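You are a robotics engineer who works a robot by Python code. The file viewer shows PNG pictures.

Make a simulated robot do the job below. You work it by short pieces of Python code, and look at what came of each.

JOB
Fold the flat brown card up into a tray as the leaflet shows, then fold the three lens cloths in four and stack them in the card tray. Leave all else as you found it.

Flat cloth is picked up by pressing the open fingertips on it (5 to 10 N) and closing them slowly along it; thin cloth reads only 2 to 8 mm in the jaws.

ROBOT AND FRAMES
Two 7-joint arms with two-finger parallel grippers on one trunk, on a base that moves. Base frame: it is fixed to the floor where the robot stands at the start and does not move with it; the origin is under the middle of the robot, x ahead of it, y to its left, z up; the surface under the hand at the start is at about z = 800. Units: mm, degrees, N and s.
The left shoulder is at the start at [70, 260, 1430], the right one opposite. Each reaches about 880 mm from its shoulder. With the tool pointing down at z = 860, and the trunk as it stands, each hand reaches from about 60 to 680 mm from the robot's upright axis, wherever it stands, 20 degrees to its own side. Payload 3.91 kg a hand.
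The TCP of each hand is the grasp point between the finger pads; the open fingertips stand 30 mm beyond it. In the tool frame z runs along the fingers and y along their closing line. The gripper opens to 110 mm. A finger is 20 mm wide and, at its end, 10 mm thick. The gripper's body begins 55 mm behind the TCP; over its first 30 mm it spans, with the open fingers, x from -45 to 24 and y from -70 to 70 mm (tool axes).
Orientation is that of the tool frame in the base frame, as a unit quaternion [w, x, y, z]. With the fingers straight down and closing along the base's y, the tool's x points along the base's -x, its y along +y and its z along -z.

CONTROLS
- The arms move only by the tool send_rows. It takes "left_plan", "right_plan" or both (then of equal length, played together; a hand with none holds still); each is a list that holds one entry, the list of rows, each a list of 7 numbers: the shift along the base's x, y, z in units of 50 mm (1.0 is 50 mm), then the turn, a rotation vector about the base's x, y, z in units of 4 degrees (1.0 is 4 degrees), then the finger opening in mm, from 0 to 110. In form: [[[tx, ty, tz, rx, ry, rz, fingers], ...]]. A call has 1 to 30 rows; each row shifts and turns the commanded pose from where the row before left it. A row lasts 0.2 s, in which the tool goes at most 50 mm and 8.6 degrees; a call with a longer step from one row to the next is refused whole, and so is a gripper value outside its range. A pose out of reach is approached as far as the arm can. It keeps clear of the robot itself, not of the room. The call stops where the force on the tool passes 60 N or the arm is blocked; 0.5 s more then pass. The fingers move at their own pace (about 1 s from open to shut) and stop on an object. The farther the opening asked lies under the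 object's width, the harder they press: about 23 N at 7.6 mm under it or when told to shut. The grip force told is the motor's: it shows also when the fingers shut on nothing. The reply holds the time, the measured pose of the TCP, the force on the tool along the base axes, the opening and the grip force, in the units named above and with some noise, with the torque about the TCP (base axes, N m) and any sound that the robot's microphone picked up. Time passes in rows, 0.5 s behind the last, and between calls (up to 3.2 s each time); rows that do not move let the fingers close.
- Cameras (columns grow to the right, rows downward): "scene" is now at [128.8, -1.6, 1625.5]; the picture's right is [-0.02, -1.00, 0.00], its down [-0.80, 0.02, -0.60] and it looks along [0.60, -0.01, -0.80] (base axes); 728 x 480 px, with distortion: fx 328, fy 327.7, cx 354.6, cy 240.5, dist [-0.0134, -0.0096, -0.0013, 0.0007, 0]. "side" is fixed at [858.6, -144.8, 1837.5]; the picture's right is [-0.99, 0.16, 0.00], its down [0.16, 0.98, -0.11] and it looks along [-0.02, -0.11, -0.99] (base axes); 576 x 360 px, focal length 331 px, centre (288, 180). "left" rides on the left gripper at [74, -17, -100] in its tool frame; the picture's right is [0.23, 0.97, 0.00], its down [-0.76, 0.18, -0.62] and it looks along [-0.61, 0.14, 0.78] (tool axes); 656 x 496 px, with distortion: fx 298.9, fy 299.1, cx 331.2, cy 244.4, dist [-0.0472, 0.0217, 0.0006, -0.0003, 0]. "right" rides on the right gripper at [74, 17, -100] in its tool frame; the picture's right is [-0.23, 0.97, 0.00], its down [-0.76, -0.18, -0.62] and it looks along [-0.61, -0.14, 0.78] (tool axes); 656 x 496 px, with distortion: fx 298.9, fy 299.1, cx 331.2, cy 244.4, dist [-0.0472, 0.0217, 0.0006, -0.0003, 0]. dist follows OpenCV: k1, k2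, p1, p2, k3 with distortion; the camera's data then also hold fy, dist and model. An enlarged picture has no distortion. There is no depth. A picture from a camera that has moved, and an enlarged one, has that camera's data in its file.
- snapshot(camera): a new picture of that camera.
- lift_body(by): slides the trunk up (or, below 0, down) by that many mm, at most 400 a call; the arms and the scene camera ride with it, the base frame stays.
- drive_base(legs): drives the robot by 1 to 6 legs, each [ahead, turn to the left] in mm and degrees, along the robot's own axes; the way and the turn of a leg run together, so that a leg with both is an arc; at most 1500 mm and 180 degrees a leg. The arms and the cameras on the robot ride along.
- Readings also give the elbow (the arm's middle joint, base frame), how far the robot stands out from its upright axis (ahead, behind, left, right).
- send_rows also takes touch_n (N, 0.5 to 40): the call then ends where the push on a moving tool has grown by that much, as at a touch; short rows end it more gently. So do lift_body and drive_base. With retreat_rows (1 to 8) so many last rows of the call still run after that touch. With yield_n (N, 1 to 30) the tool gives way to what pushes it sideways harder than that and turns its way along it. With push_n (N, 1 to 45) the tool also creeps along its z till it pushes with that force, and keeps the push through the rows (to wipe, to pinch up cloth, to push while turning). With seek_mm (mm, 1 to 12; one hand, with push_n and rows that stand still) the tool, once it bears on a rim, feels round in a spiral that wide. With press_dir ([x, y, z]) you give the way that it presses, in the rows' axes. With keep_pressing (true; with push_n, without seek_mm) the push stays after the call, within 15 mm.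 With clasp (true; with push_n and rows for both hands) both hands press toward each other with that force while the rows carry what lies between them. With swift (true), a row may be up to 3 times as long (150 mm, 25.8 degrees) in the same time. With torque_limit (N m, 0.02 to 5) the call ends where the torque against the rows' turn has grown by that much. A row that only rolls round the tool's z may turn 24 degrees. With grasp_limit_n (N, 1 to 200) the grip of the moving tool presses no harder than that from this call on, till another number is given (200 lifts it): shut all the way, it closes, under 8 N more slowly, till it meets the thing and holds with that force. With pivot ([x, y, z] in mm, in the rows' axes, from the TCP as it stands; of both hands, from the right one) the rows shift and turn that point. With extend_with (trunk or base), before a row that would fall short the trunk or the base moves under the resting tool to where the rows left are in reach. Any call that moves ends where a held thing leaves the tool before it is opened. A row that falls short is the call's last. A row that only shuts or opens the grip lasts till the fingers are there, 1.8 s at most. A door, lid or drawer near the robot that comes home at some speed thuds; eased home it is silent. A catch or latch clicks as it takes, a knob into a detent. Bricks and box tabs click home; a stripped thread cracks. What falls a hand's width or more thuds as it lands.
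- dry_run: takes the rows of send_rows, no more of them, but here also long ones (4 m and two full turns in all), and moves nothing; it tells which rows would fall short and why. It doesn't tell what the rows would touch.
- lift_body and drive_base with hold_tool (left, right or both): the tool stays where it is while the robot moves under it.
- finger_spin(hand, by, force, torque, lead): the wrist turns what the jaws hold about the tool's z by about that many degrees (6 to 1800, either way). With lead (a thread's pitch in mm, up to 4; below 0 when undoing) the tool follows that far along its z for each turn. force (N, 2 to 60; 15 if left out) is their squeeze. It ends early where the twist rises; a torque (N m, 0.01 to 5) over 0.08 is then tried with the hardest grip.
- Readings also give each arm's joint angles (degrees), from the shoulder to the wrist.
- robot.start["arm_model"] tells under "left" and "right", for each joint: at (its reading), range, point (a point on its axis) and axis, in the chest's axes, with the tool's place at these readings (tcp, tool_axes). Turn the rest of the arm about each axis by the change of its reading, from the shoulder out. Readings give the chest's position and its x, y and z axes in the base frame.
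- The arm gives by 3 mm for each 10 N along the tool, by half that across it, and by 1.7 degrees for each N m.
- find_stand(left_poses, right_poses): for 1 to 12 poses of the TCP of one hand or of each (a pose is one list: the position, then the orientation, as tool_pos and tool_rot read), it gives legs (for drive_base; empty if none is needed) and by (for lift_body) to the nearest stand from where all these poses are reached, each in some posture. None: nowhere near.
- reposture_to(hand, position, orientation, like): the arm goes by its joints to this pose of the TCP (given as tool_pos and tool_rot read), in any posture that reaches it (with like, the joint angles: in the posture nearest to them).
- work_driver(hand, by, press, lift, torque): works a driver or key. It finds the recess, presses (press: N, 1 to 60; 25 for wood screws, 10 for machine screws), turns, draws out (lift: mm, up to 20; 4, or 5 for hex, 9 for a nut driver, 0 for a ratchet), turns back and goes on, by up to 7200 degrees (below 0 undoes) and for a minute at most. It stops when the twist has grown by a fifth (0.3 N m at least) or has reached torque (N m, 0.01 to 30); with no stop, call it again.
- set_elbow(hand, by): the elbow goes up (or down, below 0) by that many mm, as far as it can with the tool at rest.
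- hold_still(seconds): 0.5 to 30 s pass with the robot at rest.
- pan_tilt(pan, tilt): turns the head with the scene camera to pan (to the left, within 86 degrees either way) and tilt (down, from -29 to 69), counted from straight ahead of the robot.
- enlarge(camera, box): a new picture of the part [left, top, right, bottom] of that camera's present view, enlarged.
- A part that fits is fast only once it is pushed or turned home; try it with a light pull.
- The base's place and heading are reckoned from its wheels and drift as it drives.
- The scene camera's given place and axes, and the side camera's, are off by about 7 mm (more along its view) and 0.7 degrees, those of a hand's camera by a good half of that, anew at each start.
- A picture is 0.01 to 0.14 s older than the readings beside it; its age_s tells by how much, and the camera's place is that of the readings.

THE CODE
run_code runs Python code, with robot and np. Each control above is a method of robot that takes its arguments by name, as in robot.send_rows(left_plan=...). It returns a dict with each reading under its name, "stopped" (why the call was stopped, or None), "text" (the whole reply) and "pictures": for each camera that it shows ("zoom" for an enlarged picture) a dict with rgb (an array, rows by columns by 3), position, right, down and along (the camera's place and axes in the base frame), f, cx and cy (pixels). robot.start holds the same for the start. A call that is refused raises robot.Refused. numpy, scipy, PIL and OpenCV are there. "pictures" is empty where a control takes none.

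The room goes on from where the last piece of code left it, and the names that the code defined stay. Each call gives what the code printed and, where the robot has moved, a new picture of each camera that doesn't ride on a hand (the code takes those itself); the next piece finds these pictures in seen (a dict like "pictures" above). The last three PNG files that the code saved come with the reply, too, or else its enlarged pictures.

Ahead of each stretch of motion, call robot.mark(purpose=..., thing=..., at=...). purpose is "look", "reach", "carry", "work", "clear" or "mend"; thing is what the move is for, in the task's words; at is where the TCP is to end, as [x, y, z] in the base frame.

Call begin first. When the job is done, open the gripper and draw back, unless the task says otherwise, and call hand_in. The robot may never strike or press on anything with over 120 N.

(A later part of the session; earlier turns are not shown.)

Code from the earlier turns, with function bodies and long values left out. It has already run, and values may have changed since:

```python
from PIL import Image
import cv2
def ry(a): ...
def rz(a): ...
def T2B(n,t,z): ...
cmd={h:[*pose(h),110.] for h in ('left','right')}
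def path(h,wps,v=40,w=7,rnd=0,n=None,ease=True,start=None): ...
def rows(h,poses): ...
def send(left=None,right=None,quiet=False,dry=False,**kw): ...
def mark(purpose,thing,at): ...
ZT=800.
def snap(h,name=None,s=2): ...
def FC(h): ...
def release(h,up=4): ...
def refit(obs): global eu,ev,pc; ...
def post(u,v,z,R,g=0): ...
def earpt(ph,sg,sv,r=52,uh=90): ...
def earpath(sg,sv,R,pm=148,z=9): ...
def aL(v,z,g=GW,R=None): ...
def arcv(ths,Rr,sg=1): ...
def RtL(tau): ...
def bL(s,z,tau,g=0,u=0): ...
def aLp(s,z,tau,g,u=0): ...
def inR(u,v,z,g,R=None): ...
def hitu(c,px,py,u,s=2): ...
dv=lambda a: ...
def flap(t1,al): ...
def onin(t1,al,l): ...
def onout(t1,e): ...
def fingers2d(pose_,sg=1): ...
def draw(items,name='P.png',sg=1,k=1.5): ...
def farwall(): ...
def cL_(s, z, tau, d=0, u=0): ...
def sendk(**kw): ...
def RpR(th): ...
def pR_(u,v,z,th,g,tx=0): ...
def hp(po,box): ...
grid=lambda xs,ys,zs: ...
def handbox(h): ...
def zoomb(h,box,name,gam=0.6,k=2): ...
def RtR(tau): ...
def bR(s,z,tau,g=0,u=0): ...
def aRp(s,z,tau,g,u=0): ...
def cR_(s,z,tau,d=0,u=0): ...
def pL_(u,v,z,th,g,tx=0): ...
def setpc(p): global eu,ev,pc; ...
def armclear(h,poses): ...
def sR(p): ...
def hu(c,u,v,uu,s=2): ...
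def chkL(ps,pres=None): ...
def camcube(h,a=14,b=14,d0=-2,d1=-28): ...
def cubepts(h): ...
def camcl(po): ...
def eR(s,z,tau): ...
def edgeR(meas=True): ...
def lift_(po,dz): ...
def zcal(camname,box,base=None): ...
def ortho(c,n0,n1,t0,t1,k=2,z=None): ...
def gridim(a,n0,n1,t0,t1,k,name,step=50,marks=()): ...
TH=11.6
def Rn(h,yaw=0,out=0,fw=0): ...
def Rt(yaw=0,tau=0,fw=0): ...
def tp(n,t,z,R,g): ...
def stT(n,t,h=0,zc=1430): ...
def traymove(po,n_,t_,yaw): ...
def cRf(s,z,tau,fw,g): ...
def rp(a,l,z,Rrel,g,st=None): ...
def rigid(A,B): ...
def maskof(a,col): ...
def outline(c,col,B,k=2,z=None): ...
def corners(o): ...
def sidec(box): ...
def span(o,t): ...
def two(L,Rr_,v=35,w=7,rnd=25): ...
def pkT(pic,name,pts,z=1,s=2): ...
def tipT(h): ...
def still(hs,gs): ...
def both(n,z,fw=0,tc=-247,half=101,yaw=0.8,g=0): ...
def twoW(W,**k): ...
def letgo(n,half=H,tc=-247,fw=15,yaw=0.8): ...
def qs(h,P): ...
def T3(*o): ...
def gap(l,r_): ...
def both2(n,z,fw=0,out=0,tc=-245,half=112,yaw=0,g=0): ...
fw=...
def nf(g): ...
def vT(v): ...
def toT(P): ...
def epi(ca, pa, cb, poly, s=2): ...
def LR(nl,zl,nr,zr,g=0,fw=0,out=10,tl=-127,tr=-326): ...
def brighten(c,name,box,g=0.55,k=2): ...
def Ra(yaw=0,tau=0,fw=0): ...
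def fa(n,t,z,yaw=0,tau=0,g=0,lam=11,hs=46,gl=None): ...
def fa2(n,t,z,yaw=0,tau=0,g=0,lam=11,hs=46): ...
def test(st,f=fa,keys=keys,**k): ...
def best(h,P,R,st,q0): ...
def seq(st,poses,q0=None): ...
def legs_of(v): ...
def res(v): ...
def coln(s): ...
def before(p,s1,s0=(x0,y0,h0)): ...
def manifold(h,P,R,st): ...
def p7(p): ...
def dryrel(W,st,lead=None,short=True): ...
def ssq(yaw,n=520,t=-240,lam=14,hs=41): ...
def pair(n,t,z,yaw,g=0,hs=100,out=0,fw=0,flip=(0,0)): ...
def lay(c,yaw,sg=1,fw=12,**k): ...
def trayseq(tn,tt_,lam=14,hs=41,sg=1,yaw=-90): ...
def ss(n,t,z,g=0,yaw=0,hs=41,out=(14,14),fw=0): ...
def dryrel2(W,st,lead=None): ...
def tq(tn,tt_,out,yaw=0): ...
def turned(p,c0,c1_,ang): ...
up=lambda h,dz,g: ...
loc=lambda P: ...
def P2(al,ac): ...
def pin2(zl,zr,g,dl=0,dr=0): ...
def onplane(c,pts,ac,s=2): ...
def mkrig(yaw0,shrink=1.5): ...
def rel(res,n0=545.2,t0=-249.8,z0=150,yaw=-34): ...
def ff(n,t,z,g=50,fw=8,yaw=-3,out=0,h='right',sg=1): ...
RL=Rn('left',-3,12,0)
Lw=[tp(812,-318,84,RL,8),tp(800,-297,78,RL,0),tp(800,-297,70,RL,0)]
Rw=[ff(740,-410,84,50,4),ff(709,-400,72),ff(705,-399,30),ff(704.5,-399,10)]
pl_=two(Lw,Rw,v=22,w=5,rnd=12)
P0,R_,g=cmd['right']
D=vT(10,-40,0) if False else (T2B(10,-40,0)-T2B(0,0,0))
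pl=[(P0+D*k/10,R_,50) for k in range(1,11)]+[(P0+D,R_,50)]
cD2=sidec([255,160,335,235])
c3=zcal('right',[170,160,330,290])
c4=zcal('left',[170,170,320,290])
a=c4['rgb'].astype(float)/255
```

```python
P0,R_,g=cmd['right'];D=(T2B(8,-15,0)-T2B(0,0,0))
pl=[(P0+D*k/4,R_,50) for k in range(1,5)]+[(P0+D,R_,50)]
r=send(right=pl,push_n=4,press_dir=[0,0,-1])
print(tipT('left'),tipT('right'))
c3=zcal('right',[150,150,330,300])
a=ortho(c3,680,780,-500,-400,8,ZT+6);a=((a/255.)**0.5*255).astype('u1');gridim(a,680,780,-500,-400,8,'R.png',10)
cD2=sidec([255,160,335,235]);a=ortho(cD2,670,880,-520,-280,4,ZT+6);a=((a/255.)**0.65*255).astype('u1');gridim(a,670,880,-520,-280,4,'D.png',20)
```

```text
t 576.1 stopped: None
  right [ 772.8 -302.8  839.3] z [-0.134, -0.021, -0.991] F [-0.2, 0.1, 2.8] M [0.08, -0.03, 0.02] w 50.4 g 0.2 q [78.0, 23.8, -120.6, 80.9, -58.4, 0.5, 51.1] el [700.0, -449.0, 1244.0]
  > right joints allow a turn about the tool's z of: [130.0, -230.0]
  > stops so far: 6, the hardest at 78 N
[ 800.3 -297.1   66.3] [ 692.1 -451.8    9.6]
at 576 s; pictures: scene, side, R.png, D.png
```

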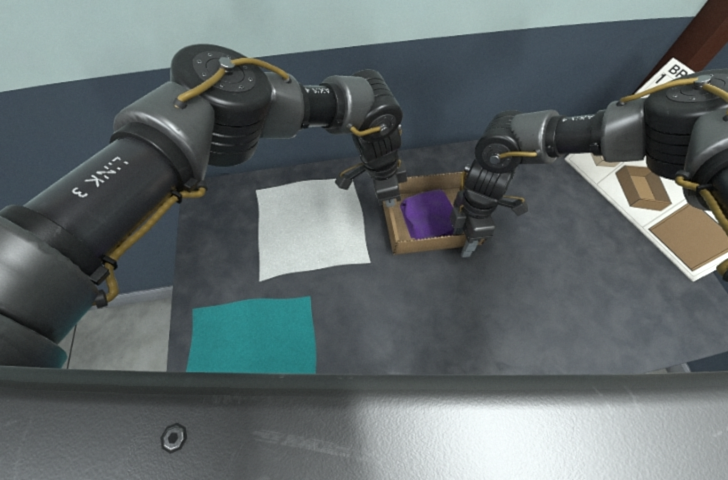

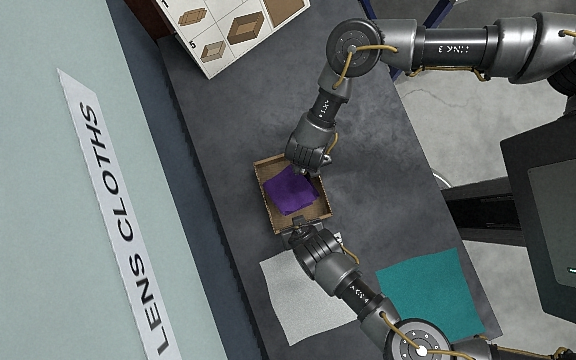

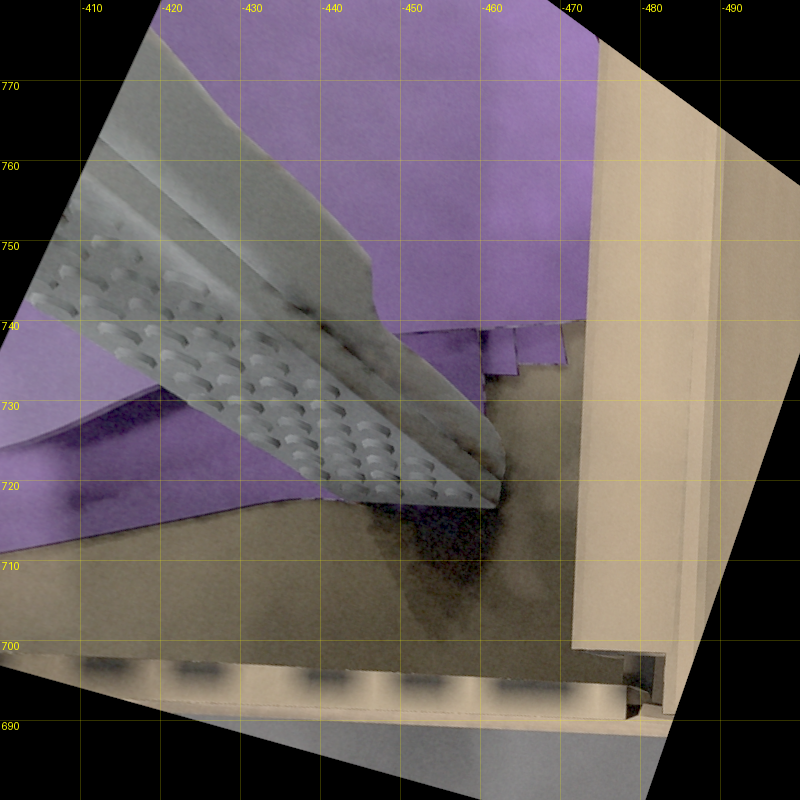

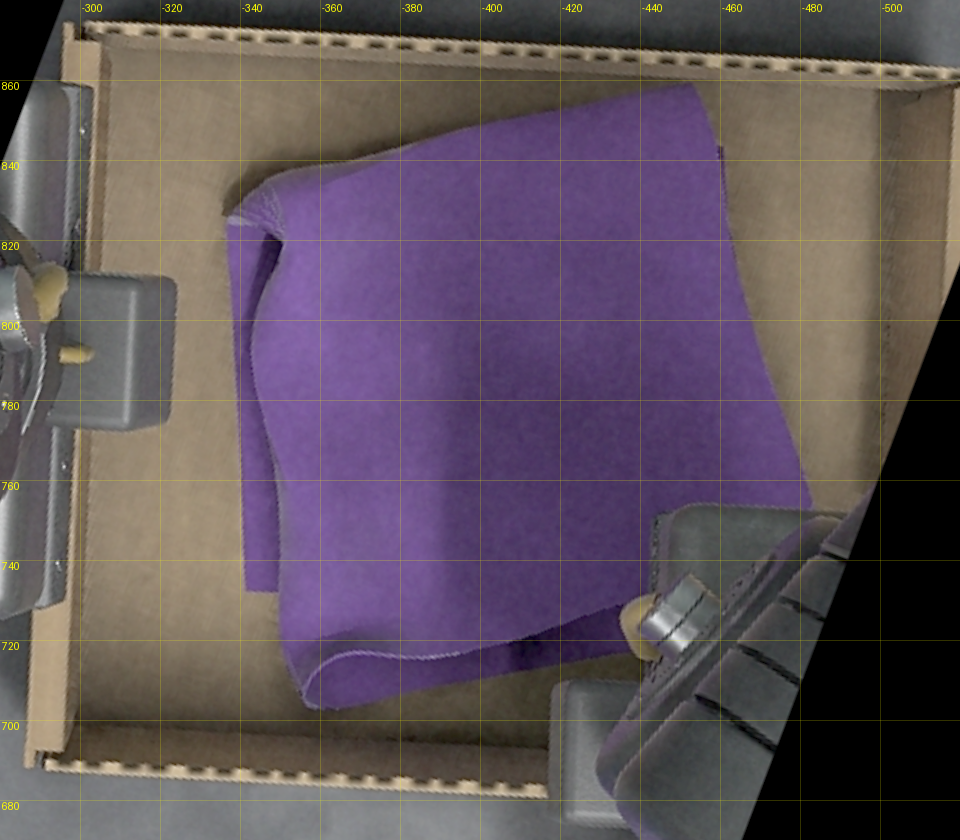

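```python
RL2=Rn('left',-3,20,0)
Lw=[tp(797,-303,80,RL,0),tp(770,-355,76,Rn('left',-3,17,0),0),tp(746,-382,35,RL2,0),tp(744,-384,15,RL2,0)]
pl=path('left',Lw,v=24,w=5,rnd=14)
send(left=pl,dry=True)
mark('mend','purple lens cloth: top layer',Lw[-1][0])
r=send(**still(['right'],[50]*3),push_n=9,keep_pressing=True,press_dir=[0,0,-1],quiet=True)
r=send(left=pl,quiet=True)
r=send(**still(['left'],[0]*7),push_n=3,press_dir=[0,0,-1])
print(tipT('left'),tipT('right'))
pL=snap('left','L.png',2);pR=snap('right','R.png',2)
```

```text
every row is in reach
t 581.3 stopped: None
  left [ 804.4 -216.6  837.2] z [0.047, -0.328, -0.944] F [-0.8, -0.6, 2.4] M [0.06, 0.0, -0.01] w 0.0 g 0.1 q [68.2, -21.8, -117.2, 36.2, -44.4, 8.6, 72.2] el [655.0, 32.0, 1194.0]
  > left joints allow a turn about the tool's z of: [180.0, -130.0]
  > stops so far: 6, the hardest at 78 N
[ 743.8 -383.8    8.9] [ 693.6 -451.8    9.4]
at 581 s; pictures: scene, side, L.png, R.png
```

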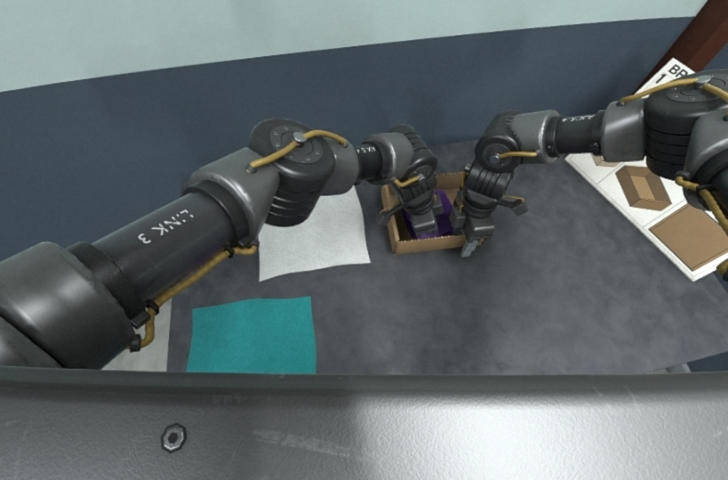

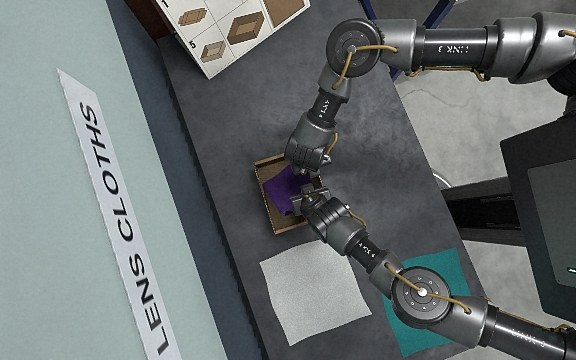

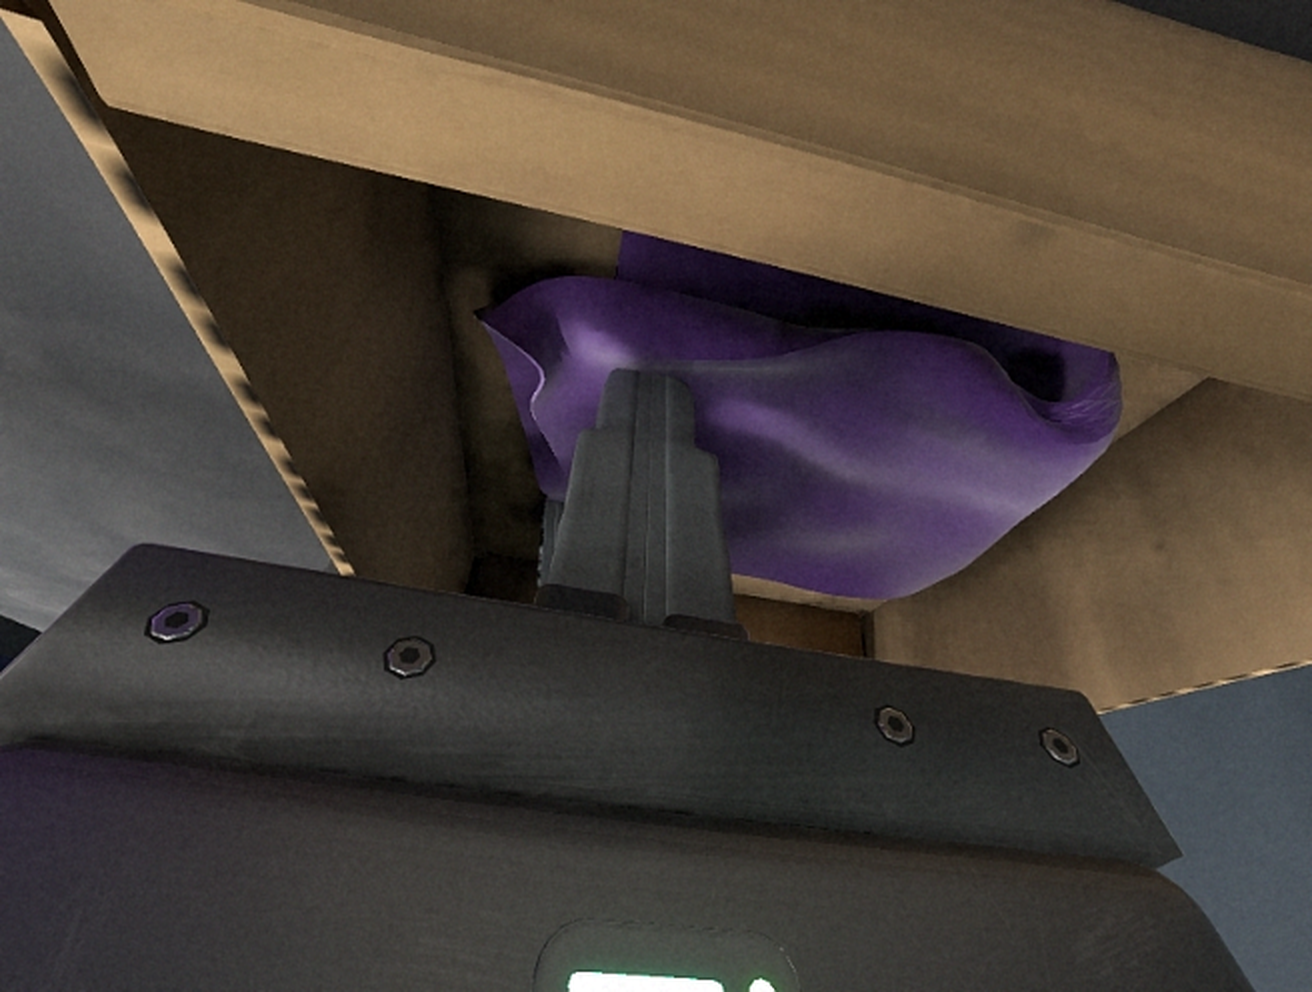

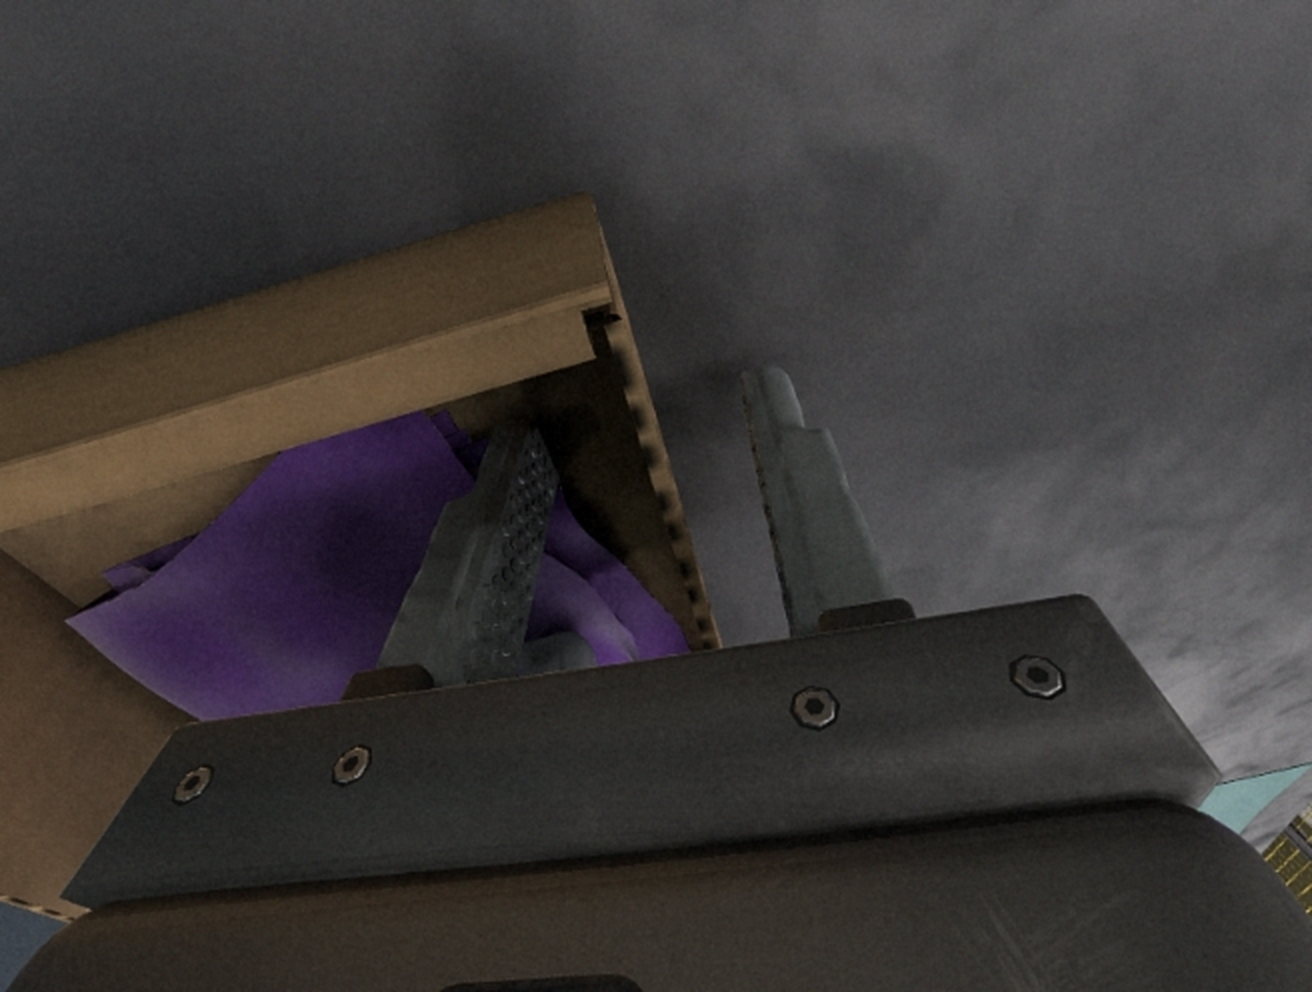

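```python
P0,R_,g=cmd['left'];D=(T2B(-8,20,0)-T2B(0,0,0))
pl=[(P0+D*k/6,R_,0) for k in range(1,7)]+[(P0+D,R_,0)]
r=send(left=pl,push_n=3,press_dir=[0,0,-1])
print(tipT('left'),tipT('right'))
pL=snap('left','L.png',2)
c3=zcal('right',[150,150,330,300])
a=ortho(c3,680,780,-500,-400,8,ZT+6);a=((a/255.)**0.5*255).astype('u1');gridim(a,680,780,-500,-400,8,'R.png',10)
cD2=sidec([255,160,335,235]);a=ortho(cD2,670,880,-520,-280,4,ZT+6);a=((a/255.)**0.65*255).astype('u1');gridim(a,670,880,-520,-280,4,'D.png',20)
```

```text
t 582.9 stopped: None
  left [ 792.8 -199.2  837. ] z [0.049, -0.332, -0.942] F [0.9, -2.0, 4.2] M [-0.02, -0.04, 0.0] w 0.0 g 0.0 q [69.1, -16.0, -114.5, 47.8, -44.4, 2.1, 74.3] el [671.0, 67.0, 1195.0]
  > left joints allow a turn about the tool's z of: [270.0, -160.0]
  > stops so far: 6, the hardest at 78 N
[ 736.  -364.6    8.7] [ 693.6 -451.7    9.4]
at 583 s; pictures: scene, side, L.png, R.png, D.png
```

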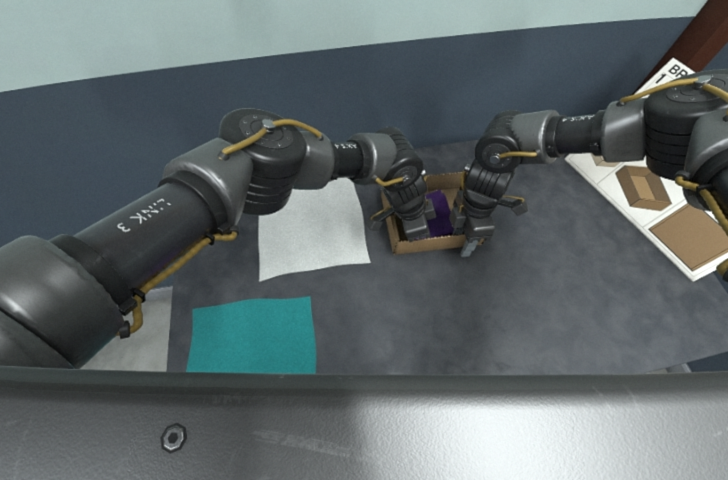

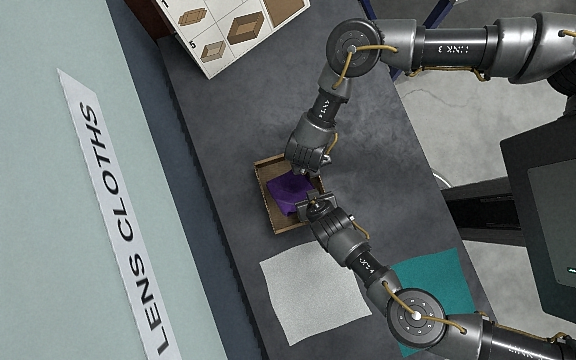

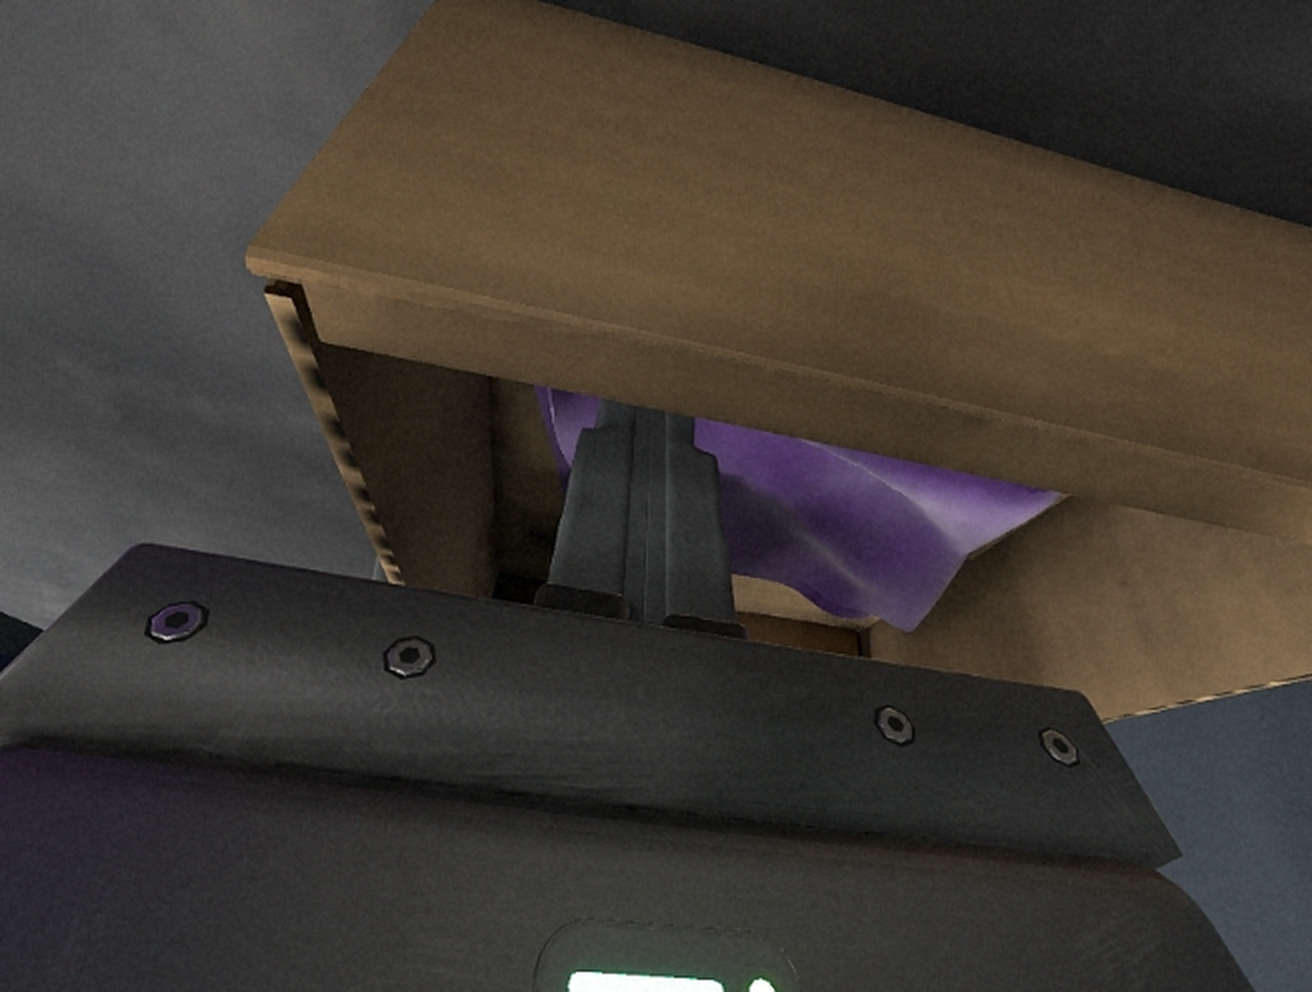

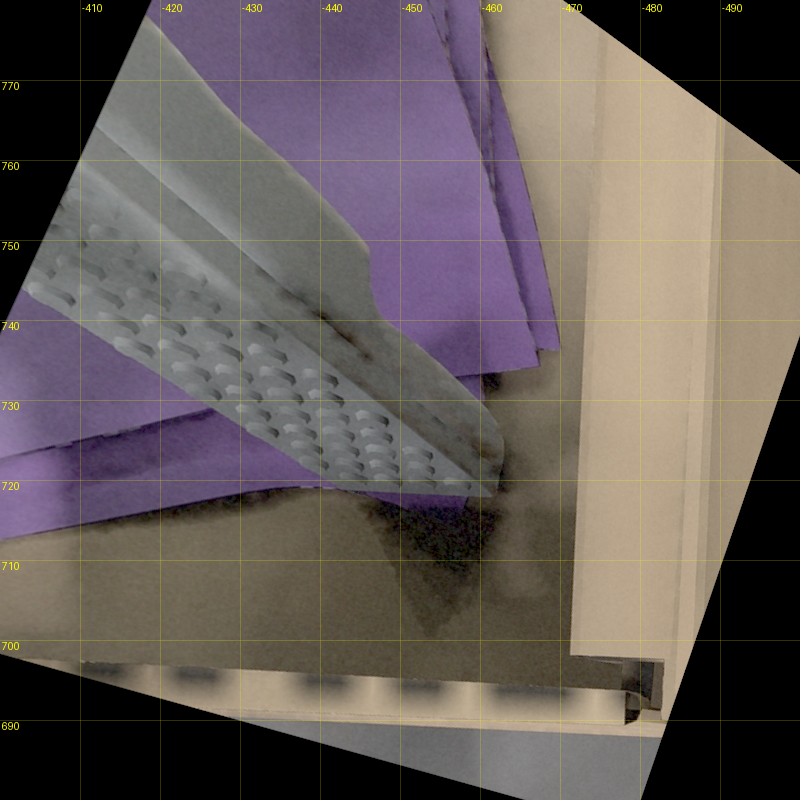

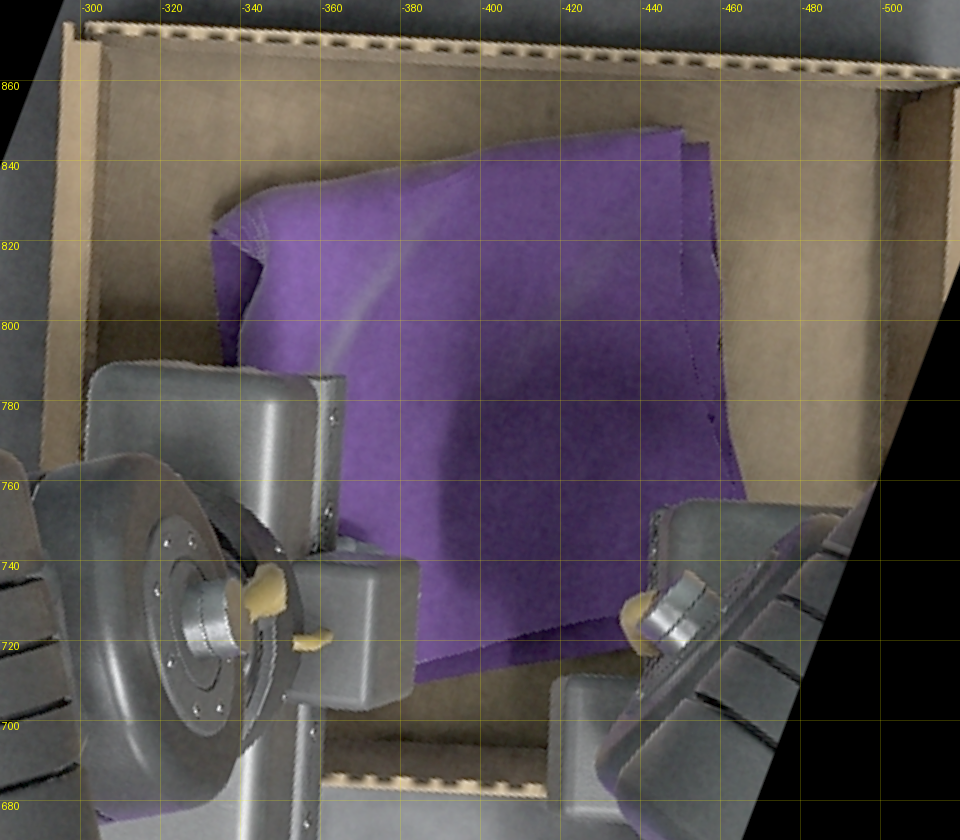

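```python
cW=sidec([250,225,385,360]);a=ortho(cW,660,980,-260,60,3,ZT+1);gridim(a,660,980,-260,60,3,'D.png',20)
cS=zcal('scene',[240,165,390,290]);a=ortho(cS,660,980,-260,60,3,ZT+1);gridim(a,660,980,-260,60,3,'S.png',20)
```

```text
at 583 s; pictures: D.png, S.png
```

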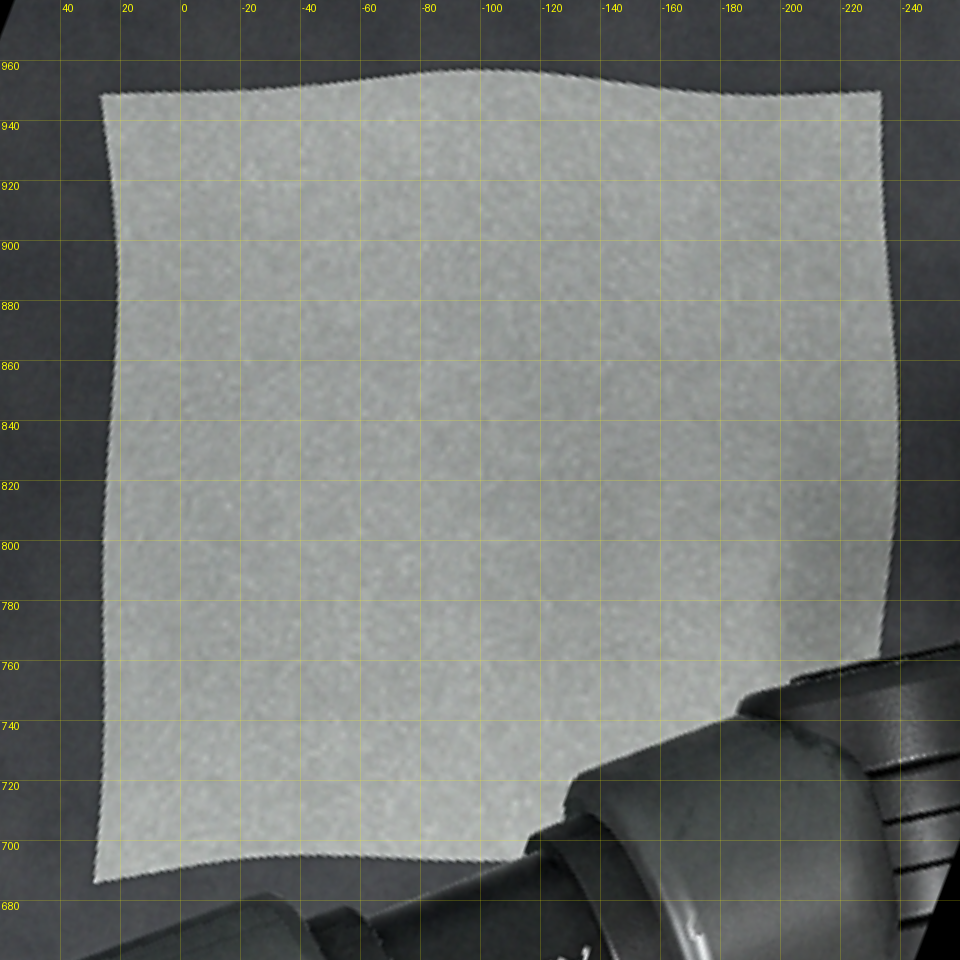

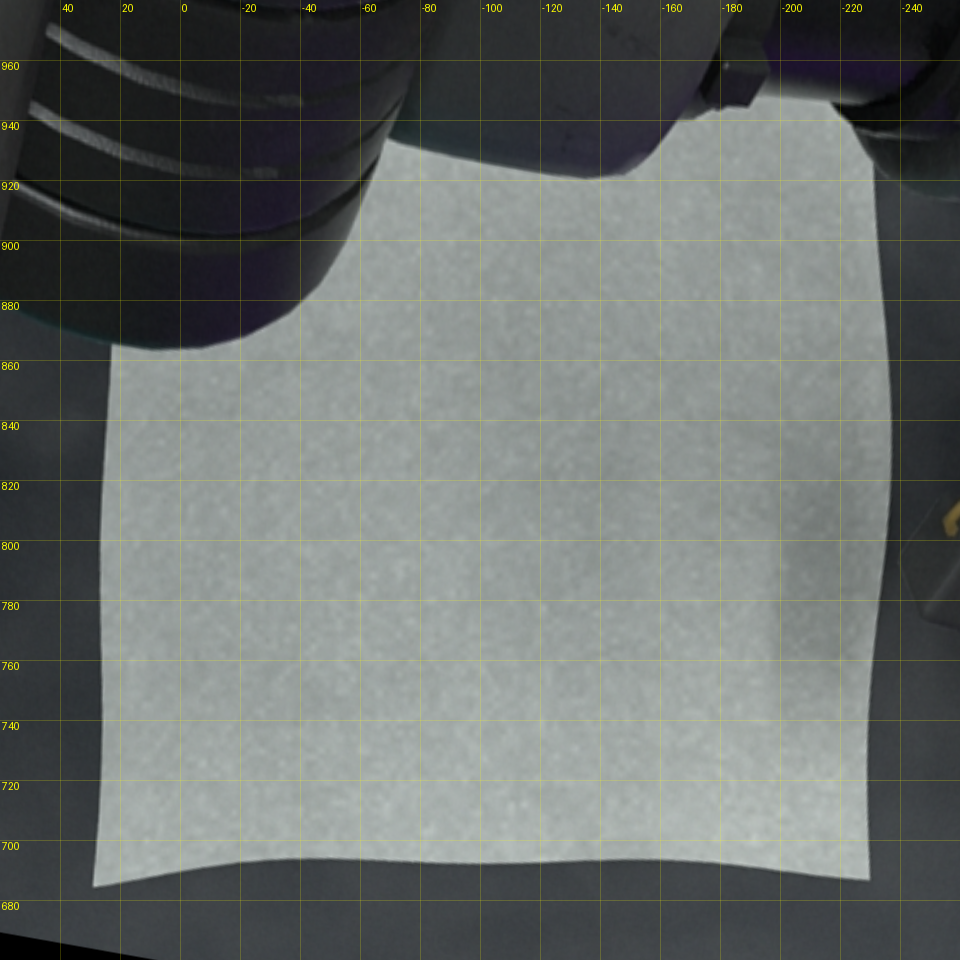

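```python
import re
def drW(W):
    r=robot.dry_run(left_plan=[rows('left',[w[0] for w in W])],right_plan=[rows('right',[w[1] for w in W])])['text']
    return ' | '.join(re.sub(r'\(1 is at the shoulder\)|hand would fall short|the arm would meet the robot.s ','',l.split('; another')[0].split('; the last')[0].split('; no clear')[0].split('; with ext')[0]) for l in r.split('\n'))
def layW(c,yaw,sg,hs=100.3,out=0):
    f=np.array([np.cos(np.radians(yaw)),np.sin(np.radians(yaw))])*sg;c=np.array(c,float)
    return [pair(*(c+f*s),z,yaw,0,hs,out,fw*sg) for s,z,fw in ((-105,135,0),(-85,110,0),(-5,58,9),(49,6,15))]
up=(tp(740,-362,85,RL2,10),ff(722,-452,85))
pre=[up,pair(815,-150,95,0,48,95,(8,2)),pair(819,-106,7,0,48,101),pair(819,-106,140,0,0,100.3)]
for yaw in (45,35,25):
  for c in ((520,-236),(545,-220),(545,-260)):
    for sg in (1,-1):
        W=pre+[pair(650,-130,150,yaw*.5,0,100.3)]+layW(c,yaw,sg)
        print(yaw,c,sg,drW(W))
```

```text
45 (520, -236) 1 left : row 6, 7, 8, 9 (row 6: joint 7 at its end ; short by 221.0 mm and 16.0 degrees
45 (520, -236) -1 left : row 6, 7, 8, 9 (row 6: joint 3, 7 at its end ; short by 45.0 mm and 10.0 degrees
45 (545, -220) 1 left : row 6, 7, 8, 9 (row 6: joint 7 at its end ; short by 199.0 mm and 16.0 degrees
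45 (545, -220) -1 left : row 6, 7, 8, 9 (row 6: joint 7 at its end ; short by 28.0 mm and 9.0 degrees
45 (545, -260) 1 left : row 6, 7, 8, 9 (row 6: joint 7 at its end ; short by 219.0 mm and 16.0 degrees
45 (545, -260) -1 left : row 6, 7, 8, 9 (row 6: joint 7 at its end ; short by 41.0 mm and 10.0 degrees
35 (520, -236) 1 left : row 6, 7, 8 (row 6: joint 7 at its end ; short by 191.0 mm and 11.0 degrees
35 (520, -236) -1 left : row 6, 7, 8, 9 (row 6: joint 7 at its end ; short by 13.0 mm and 2.0 degrees
35 (545, -220) 1 left : row 6, 7, 8 (row 6: joint 2, 7 at its end ; short by 157.0 mm and 10.0 degrees
35 (545, -220) -1 left : row 8, 9 (row 8: joint 5, 7 at its end ; short by 94.0 mm and 8.0 degrees
35 (545, -260) 1 left : row 6, 7, 8 (row 6: joint 7 at its end ; short by 175.0 mm and 10.0 degrees
35 (545, -260) -1 left : row 8, 9 (row 8: joint 5, 7 at its end ; short by 86.0 mm and 7.0 degrees
25 (520, -236) 1 left : row 6, 7, 8 (row 6: joint 2, 7 at its end ; short by 142.0 mm and 6.0 degrees | right : row 6 (row 6: joint 3, 4 at its end ; short by 28.0 mm and 1.0 degrees
25 (520, -236) -1 left : row 8, 9 (row 8: joint 5, 7 at its end ; short by 51.0 mm and 5.0 degrees
25 (545, -220) 1 left : row 6, 7, 8 (row 6: joint 2, 7 at its end ; short by 115.0 mm and 5.0 degrees
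25 (545, -220) -1 left : row 8, 9 (row 8: joint 5, 7 at its end ; short by 30.0 mm and 3.0 degrees
25 (545, -260) 1 left : row 6, 7 (row 6: joint 7 at its end ; short by 129.0 mm and 5.0 degrees
25 (545, -260) -1 left : row 8, 9 (row 8: joint 5, 7 at its end ; short by 10.0 mm and 1.0 degrees
at 583 s; pictures: scene, side
```

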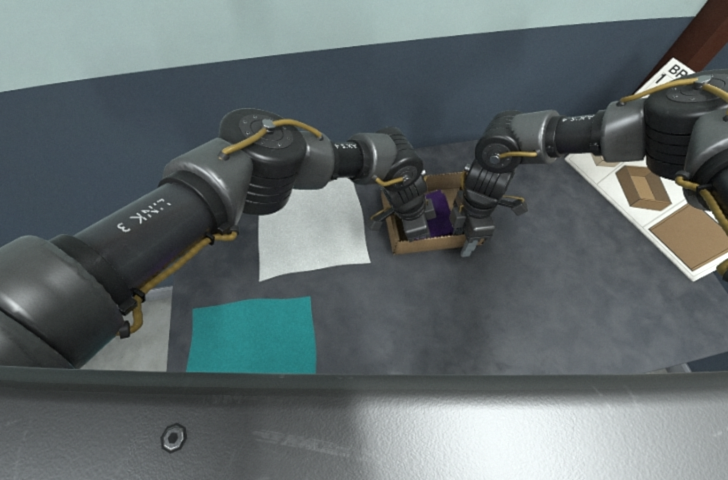

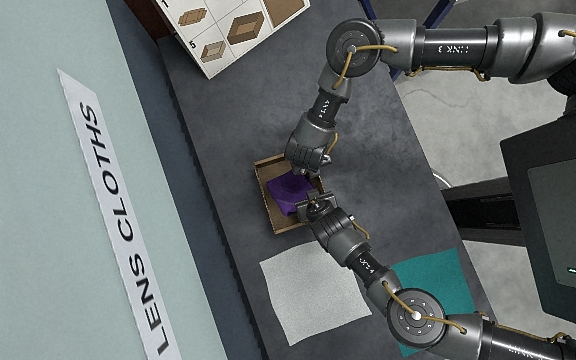

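```python
def rect(c,yaw,a,b):
    f=np.array([np.cos(np.radians(yaw)),np.sin(np.radians(yaw))]);s=np.array([-f[1],f[0]]);c=np.array(c,float)
    return np.array([c+i*a*f+j*b*s for i,j in ((1,1),(1,-1),(-1,-1),(-1,1))])
def pdist(A,B):
    def samp(P): return np.concatenate([np.linspace(P[i],P[(i+1)%4],30) for i in range(4)])
    d=[cv2.pointPolygonTest(B.astype('f4'),tuple(map(float,p)),True) for p in samp(A)]+[cv2.pointPolygonTest(A.astype('f4'),tuple(map(float,p)),True) for p in samp(B)]
    return -max(d)
TEAL=np.array([(648,176),(630,-82),(369,-61),(386,197)],float);TRAY=np.array([(698,-289),(871,-298),(860,-516),(687,-504)],float)
def secondW(c,y2,lean=(20,8),hs=40):
    return [pair(*c,70,y2,48,hs+20,lean),pair(*c,7,y2,48,hs,lean),pair(*c,140,y2,0,hs,lean)]
res=[]
for yaw in (-90,-75,-60,-45,45):
  for c in ((480,-230),(520,-236),(560,-230),(520,-300),(520,-360),(720,-150),(770,-110),(780,-50)):
    S_=rect(c,yaw,65,130)
    if pdist(S_,TEAL)<8 or pdist(S_,TRAY)<10 or S_[:,0].min()<352: continue
    for sg in (1,-1):
        y2=yaw+90 if yaw<0 else yaw-90
        L_=layW(c,yaw,sg)
        mid=(np.array(c)+[819,-106])/2+[0,20]
        W=pre+[pair(*mid,150,yaw*.5,0,100.3)]+L_+secondW(c,y2)
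        t_=drW(W);res.append((yaw,c,sg,t_));print(yaw,c,sg,t_[:170])
```

```text
8, 9, 10 (row 6: the arm would meet the other arm; short by 26.0 mm and 9.0 degrees | right : row 6, 7, 8, 9, 10 (row 6: joint 5, 7 at its end ; short by
-90 (520, -236) -1 left : row 6, 7, 8 (row 6: the arm would meet the other arm; short by 127.0 mm and 20.0 degrees | right : row 6, 7, 8, 9, 10 (row 6: joint 5, 7 at its end ; short by 152.
-90 (520, -300) 1 left : row 6, 7, 8, 9, 10 (row 6: the arm would meet the other arm; short by 41.0 mm and 13.0 degrees | right : row 6, 7, 8, 9 (row 6: joint 5, 7 at its end ; short by 13
-90 (520, -300) -1 left : row 6, 7, 8 (row 6: the arm would meet the other arm; short by 113.0 mm and 16.0 degrees | right : row 6, 7, 8, 9, 10 (row 6: joint 3, 7 at its end ; short by 139.
-90 (520, -360) 1 left : row 6, 7, 8, 9, 10 (row 6: the arm would meet the other arm; short by 54.0 mm and 15.0 degrees | right : row 6, 7, 8, 9 (row 6: joint 7 at its end ; short by 126.0
-90 (520, -360) -1 left : row 6, 7, 8 (row 6: joint 2, 5 at its end ; short by 126.0 mm and 17.0 degrees | right : row 6, 7, 8, 9, 10 (row 6: joint 3, 4, 7 at its end ; short by 111.0 mm an
-90 (780, -50) 1 left : row 9 (row 9: joint 3 at its end ; short by 10.0 mm and 1.0 degrees | right : row 6, 7, 8, 11 (row 6: joint 2, 5 at its end ; short by 112.0 mm and 26.0 degrees
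-90 (780, -50) -1 right : row 8, 9, 10, 11 (row 8: joint 2, 5 at its end ; short by 34.0 mm and 3.0 degrees
-75 (520, -236) 1 left : row 6, 7, 8, 9 (row 6: the arm would meet the other arm; short by 4.0 mm and 1.0 degrees | right : row 6, 7, 8, 9 (row 6: joint 5, 7 at its end ; short by 142.0 mm
-75 (520, -236) -1 left : row 6 (row 6: the arm would meet the other arm; short by 39.0 mm and 6.0 degrees | right : row 6, 7, 8, 9, 10 (row 6: joint 3, 7 at its end ; short by 85.0 mm and 
-75 (560, -230) 1 left : row 9 (row 9: body; short by 11.0 mm and 1.0 degrees | right : row 6, 7, 8, 9 (row 6: joint 5, 7 at its end ; short by 114.0 mm and 21.0 degrees
-75 (560, -230) -1 right : row 6, 7, 8, 9, 10 (row 6: joint 3, 7 at its end ; short by 49.0 mm and 11.0 degrees
-75 (520, -300) 1 left : row 6, 7, 8, 9, 10 (row 6: the arm would meet the other arm; short by 21.0 mm and 5.0 degrees | right : row 6, 7, 8 (row 6: joint 7 at its end ; short by 133.0 mm 
-75 (520, -300) -1 left : row 6, 7 (row 6: joint 2, 5 at its end ; short by 30.0 mm and 4.0 degrees | right : row 6, 7, 8, 9, 10 (row 6: joint 3, 4 at its end ; short by 67.0 mm and 11.0 de
-75 (520, -360) 1 left : row 6, 7, 8, 9, 10 (row 6: the arm would meet the other arm; short by 35.0 mm and 8.0 degrees | right : row 6, 7, 8 (row 6: joint 3, 7 at its end ; short by 113.0 
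-75 (520, -360) -1 left : row 6, 7, 8 (row 6: joint 2, 5 at its end ; short by 91.0 mm and 10.0 degrees | right : row 6, 7, 8, 9, 10 (row 6: joint 3, 4 at its end ; short by 66.0 mm and 9.0
-75 (720, -150) 1 left : row 9 (row 9: joint 2, 3 at its end ; short by 18.0 mm and 1.0 degrees | right : row 6, 7 (row 6: joint 5, 7 at its end ; short by 14.0 mm and 3.0 degrees
-75 (720, -150) -1 right : row 9 (row 9: body; short by 10.0 mm and 1.0 degrees
-60 (520, -236) 1 left : row 10, 12 (row 10: joint 5, 7 at its end ; short by 10.0 mm and 5.0 degrees | right : row 6, 7, 8 (row 6: joint 7 at its end ; short by 126.0 mm and 16.0 degrees
-60 (520, -236) -1 left : row 10, 12 (row 10: joint 5, 7 at its end ; short by 12.0 mm and 8.0 degrees | right : row 6, 8, 9, 10 (row 6: joint 3, 4 at its end ; short by 10.0 mm and 2.0 deg
-60 (560, -230) 1 left : row 12 (row 12: joint 5, 7 at its end ; short by 44.0 mm and 0.0 degrees | right : row 6, 7, 8 (row 6: joint 5, 7 at its end ; short by 95.0 mm and 13.0 degrees
-60 (560, -230) -1 left : row 12 (row 12: joint 5, 7 at its end ; short by 44.0 mm and 0.0 degrees | right : row 8, 9, 10 (row 8: joint 7 at its end ; short by 72.0 mm and 7.0 degrees
-60 (520, -300) 1 left : row 6, 7, 8, 9, 10, 12 (row 6: the arm would meet the other arm; short by 7.0 mm and 1.0 degrees | right : row 6, 7, 8 (row 6: joint 2, 3, 7 at its end ; short by 
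-60 (520, -300) -1 left : row 10, 12 (row 10: joint 5, 7 at its end ; short by 3.0 mm and 2.0 degrees | right : row 8, 9, 10 (row 8: joint 3, 4, 7 at its end ; short by 54.0 mm and 6.0 degr
-60 (520, -360) 1 left : row 6, 7, 8, 9, 10, 12 (row 6: the arm would meet the other arm; short by 20.0 mm and 3.0 degrees | right : row 6, 7, 8 (row 6: joint 3, 4 at its end ; short by 10
-60 (520, -360) -1 left : row 6, 7, 12 (row 6: joint 2, 5 at its end ; short by 54.0 mm and 6.0 degrees | right : row 8, 9, 10 (row 8: joint 3, 4, 7 at its end ; short by 19.0 mm and 2.0 de
-60 (720, -150) 1 left : row 9 (row 9: joint 3 at its end ; short by 11.0 mm and 1.0 degrees
-60 (720, -150) -1 every row is in reach
-60 (770, -110) 1 left : row 9, 10 (row 9: joint 3 at its end ; short by 29.0 mm and 2.0 degrees
-60 (770, -110) -1 right : row 9 (row 9: body; short by 10.0 mm and 1.0 degrees
-45 (520, -236) 1 left : row 10, 11, 12 (row 10: joint 5, 7 at its end ; short by 31.0 mm and 16.0 degrees | right : row 6, 7 (row 6: joint 2, 7 at its end ; short by 87.0 mm and 8.0 degre
-45 (520, -236) -1 left : row 10, 11, 12 (row 10: the arm would meet the other arm; short by 80.0 mm and 60.0 degrees | right : row 8, 9, 10 (row 8: joint 3, 7 at its end ; short by 32.0 mm
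-45 (560, -230) 1 left : row 10, 11, 12 (row 10: joint 5, 7 at its end ; short by 21.0 mm and 11.0 degrees | right : row 6, 7 (row 6: joint 2, 7 at its end ; short by 57.0 mm and 5.0 degre
-45 (560, -230) -1 left : row 10, 11, 12 (row 10: joint 5, 7 at its end ; short by 25.0 mm and 18.0 degrees | right : row 9, 10 (row 9: joint 5, 7 at its end ; short by 78.0 mm and 6.0 degr
-45 (520, -300) 1 left : row 6, 7, 9, 10, 11, 12 (row 6: the arm would meet the other arm; short by 22.0 mm and 2.0 degrees | right : row 6, 7, 8 (row 6: joint 3, 4 at its end ; short by 9
-45 (520, -300) -1 left : row 10, 11, 12 (row 10: joint 5, 7 at its end ; short by 28.0 mm and 20.0 degrees | right : row 8, 9, 10 (row 8: joint 3, 7 at its end ; short by 8.0 mm and 1.0 de
-45 (520, -360) 1 left : row 7, 8, 9, 10, 11, 12 (row 7: the arm would meet the other arm; short by 32.0 mm and 0.0 degrees | right : row 6, 7, 8 (row 6: joint 3, 4 at its end ; short by 1
-45 (520, -360) -1 left : row 6, 10, 11, 12 (row 6: joint 2, 5 at its end ; short by 16.0 mm and 1.0 degrees | right : row 9, 10 (row 9: joint 3, 7 at its end ; short by 49.0 mm and 4.0 deg
-45 (720, -150) 1 every row is in reach
-45 (720, -150) -1 every row is in reach
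-45 (770, -110) 1 left : row 9 (row 9: joint 3 at its end ; short by 18.0 mm and 1.0 degrees | right : row 11, 12 (row 11: joint 2, 3 at its end ; short by 56.0 mm and 0.0 degrees
-45 (770, -110) -1 right : row 11, 12 (row 11: joint 2, 3 at its end ; short by 56.0 mm and 0.0 degrees
-45 (780, -50) 1 left : row 9 (row 9: joint 3 at its end ; short by 9.0 mm and 1.0 degrees | right : row 10, 11, 12 (row 10: joint 2 at its end ; short by 76.0 mm and 57.0 degrees
-45 (780, -50) -1 right : row 9, 10, 11, 12 (row 9: body; short by 39.0 mm and 3.0 degrees
45 (520, -236) 1 left : row 6, 7, 8 (row 6: joint 7 at its end ; short by 214.0 mm and 16.0 degrees
45 (520, -236) -1 left : row 6, 7, 8, 9, 10 (row 6: joint 3, 7 at its end ; short by 46.0 mm and 10.0 degrees
45 (520, -300) 1 left : row 6, 7, 8 (row 6: joint 5, 7 at its end ; short by 212.0 mm and 15.0 degrees | right : row 12 (row 12: joint 3, 4 at its end ; short by 23.0 mm and 0.0 degrees
45 (520, -300) -1 left : row 6, 7, 8, 9, 10 (row 6: joint 5, 7 at its end ; short by 52.0 mm and 10.0 degrees | right : row 12 (row 12: joint 3, 4 at its end ; short by 23.0 mm and 0.0 deg
45 (520, -360) 1 left : row 6, 7, 8 (row 6: joint 5, 7 at its end ; short by 198.0 mm and 13.0 degrees | right : row 12 (row 12: joint 4 at its end ; short by 29.0 mm and 0.0 degrees
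45 (520, -360) -1 left : row 6, 7, 8, 9, 10 (row 6: joint 5, 7 at its end ; short by 48.0 mm and 8.0 degrees | right : row 12 (row 12: joint 4 at its end ; short by 29.0 mm and 0.0 degrees
at 583 s; pictures: scene, side
```

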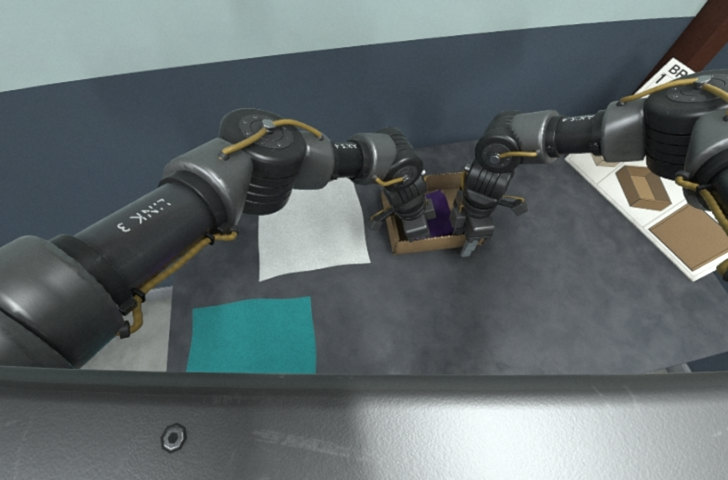

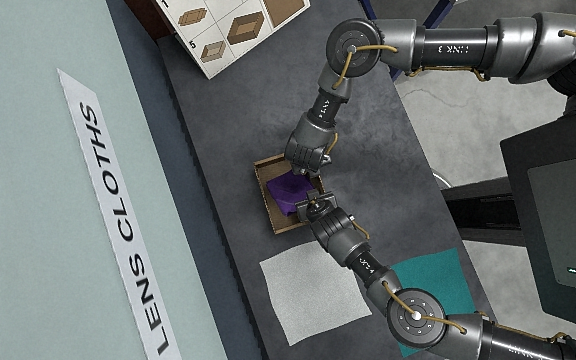

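```python
def layW(c,yaw,sg,hs=100.3,out=0):
    f=np.array([np.cos(np.radians(yaw)),np.sin(np.radians(yaw))])*sg;c=np.array(c,float)
    A=[pair(*(c+f*s),z,yaw,0,hs,out,fw*sg) for s,z,fw in ((-108,128,0),(-86,106,0),(-12,54,3),(20,22,5),(39,6.5,5))]
    B=[pair(*(c+f*s),z,yaw,g,hs,out,fw*sg) for s,z,fw,g in ((43,6.5,5,12),(49,6.5,5,24),(49,6.5,5,24),(52,22,4,26),(52,48,2,32))]
    return A,B
def trayW(z=15,n=818,t=-396,lean=(20,8),hs=39):
    return [pair(*a,lean_,fw) if False else pair(a[0],a[1],a[2],a[3],0,hs,lean,a[4]) for a in ((640,-300,175,10,0),(680,-t*-1,165,0,0),(740,t,110,-2,0),(790,t,45,-2,-3),(n,t,z,-2,-6),(n+10,t,z,-2,-6))]
for yaw,c in ((-50,(715,-130)),(-55,(715,-135)),(-60,(715,-140)),(-50,(700,-145)),(-55,(700,-145))):
    A,B=layW(c,yaw,1);f=np.array([np.cos(np.radians(yaw)),np.sin(np.radians(yaw))])
    W=pre+A+B[1:2]+B[-1:]+secondW(c,yaw+90)+trayW()
    print(yaw,c,'teal',round(pdist(rect(c,yaw,65,130),TEAL)),'tray',round(pdist(rect(c,yaw,65,130),TRAY)),drW(W))
```

```text
-50 (715, -130) teal 26 tray 46 every row is in reach
-55 (715, -135) teal 27 tray 51 every row is in reach
-60 (715, -140) teal 28 tray 56 every row is in reach
-50 (700, -145) teal 28 tray 44 every row is in reach
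-55 (700, -145) teal 27 tray 52 every row is in reach
at 583 s; pictures: scene, side
```

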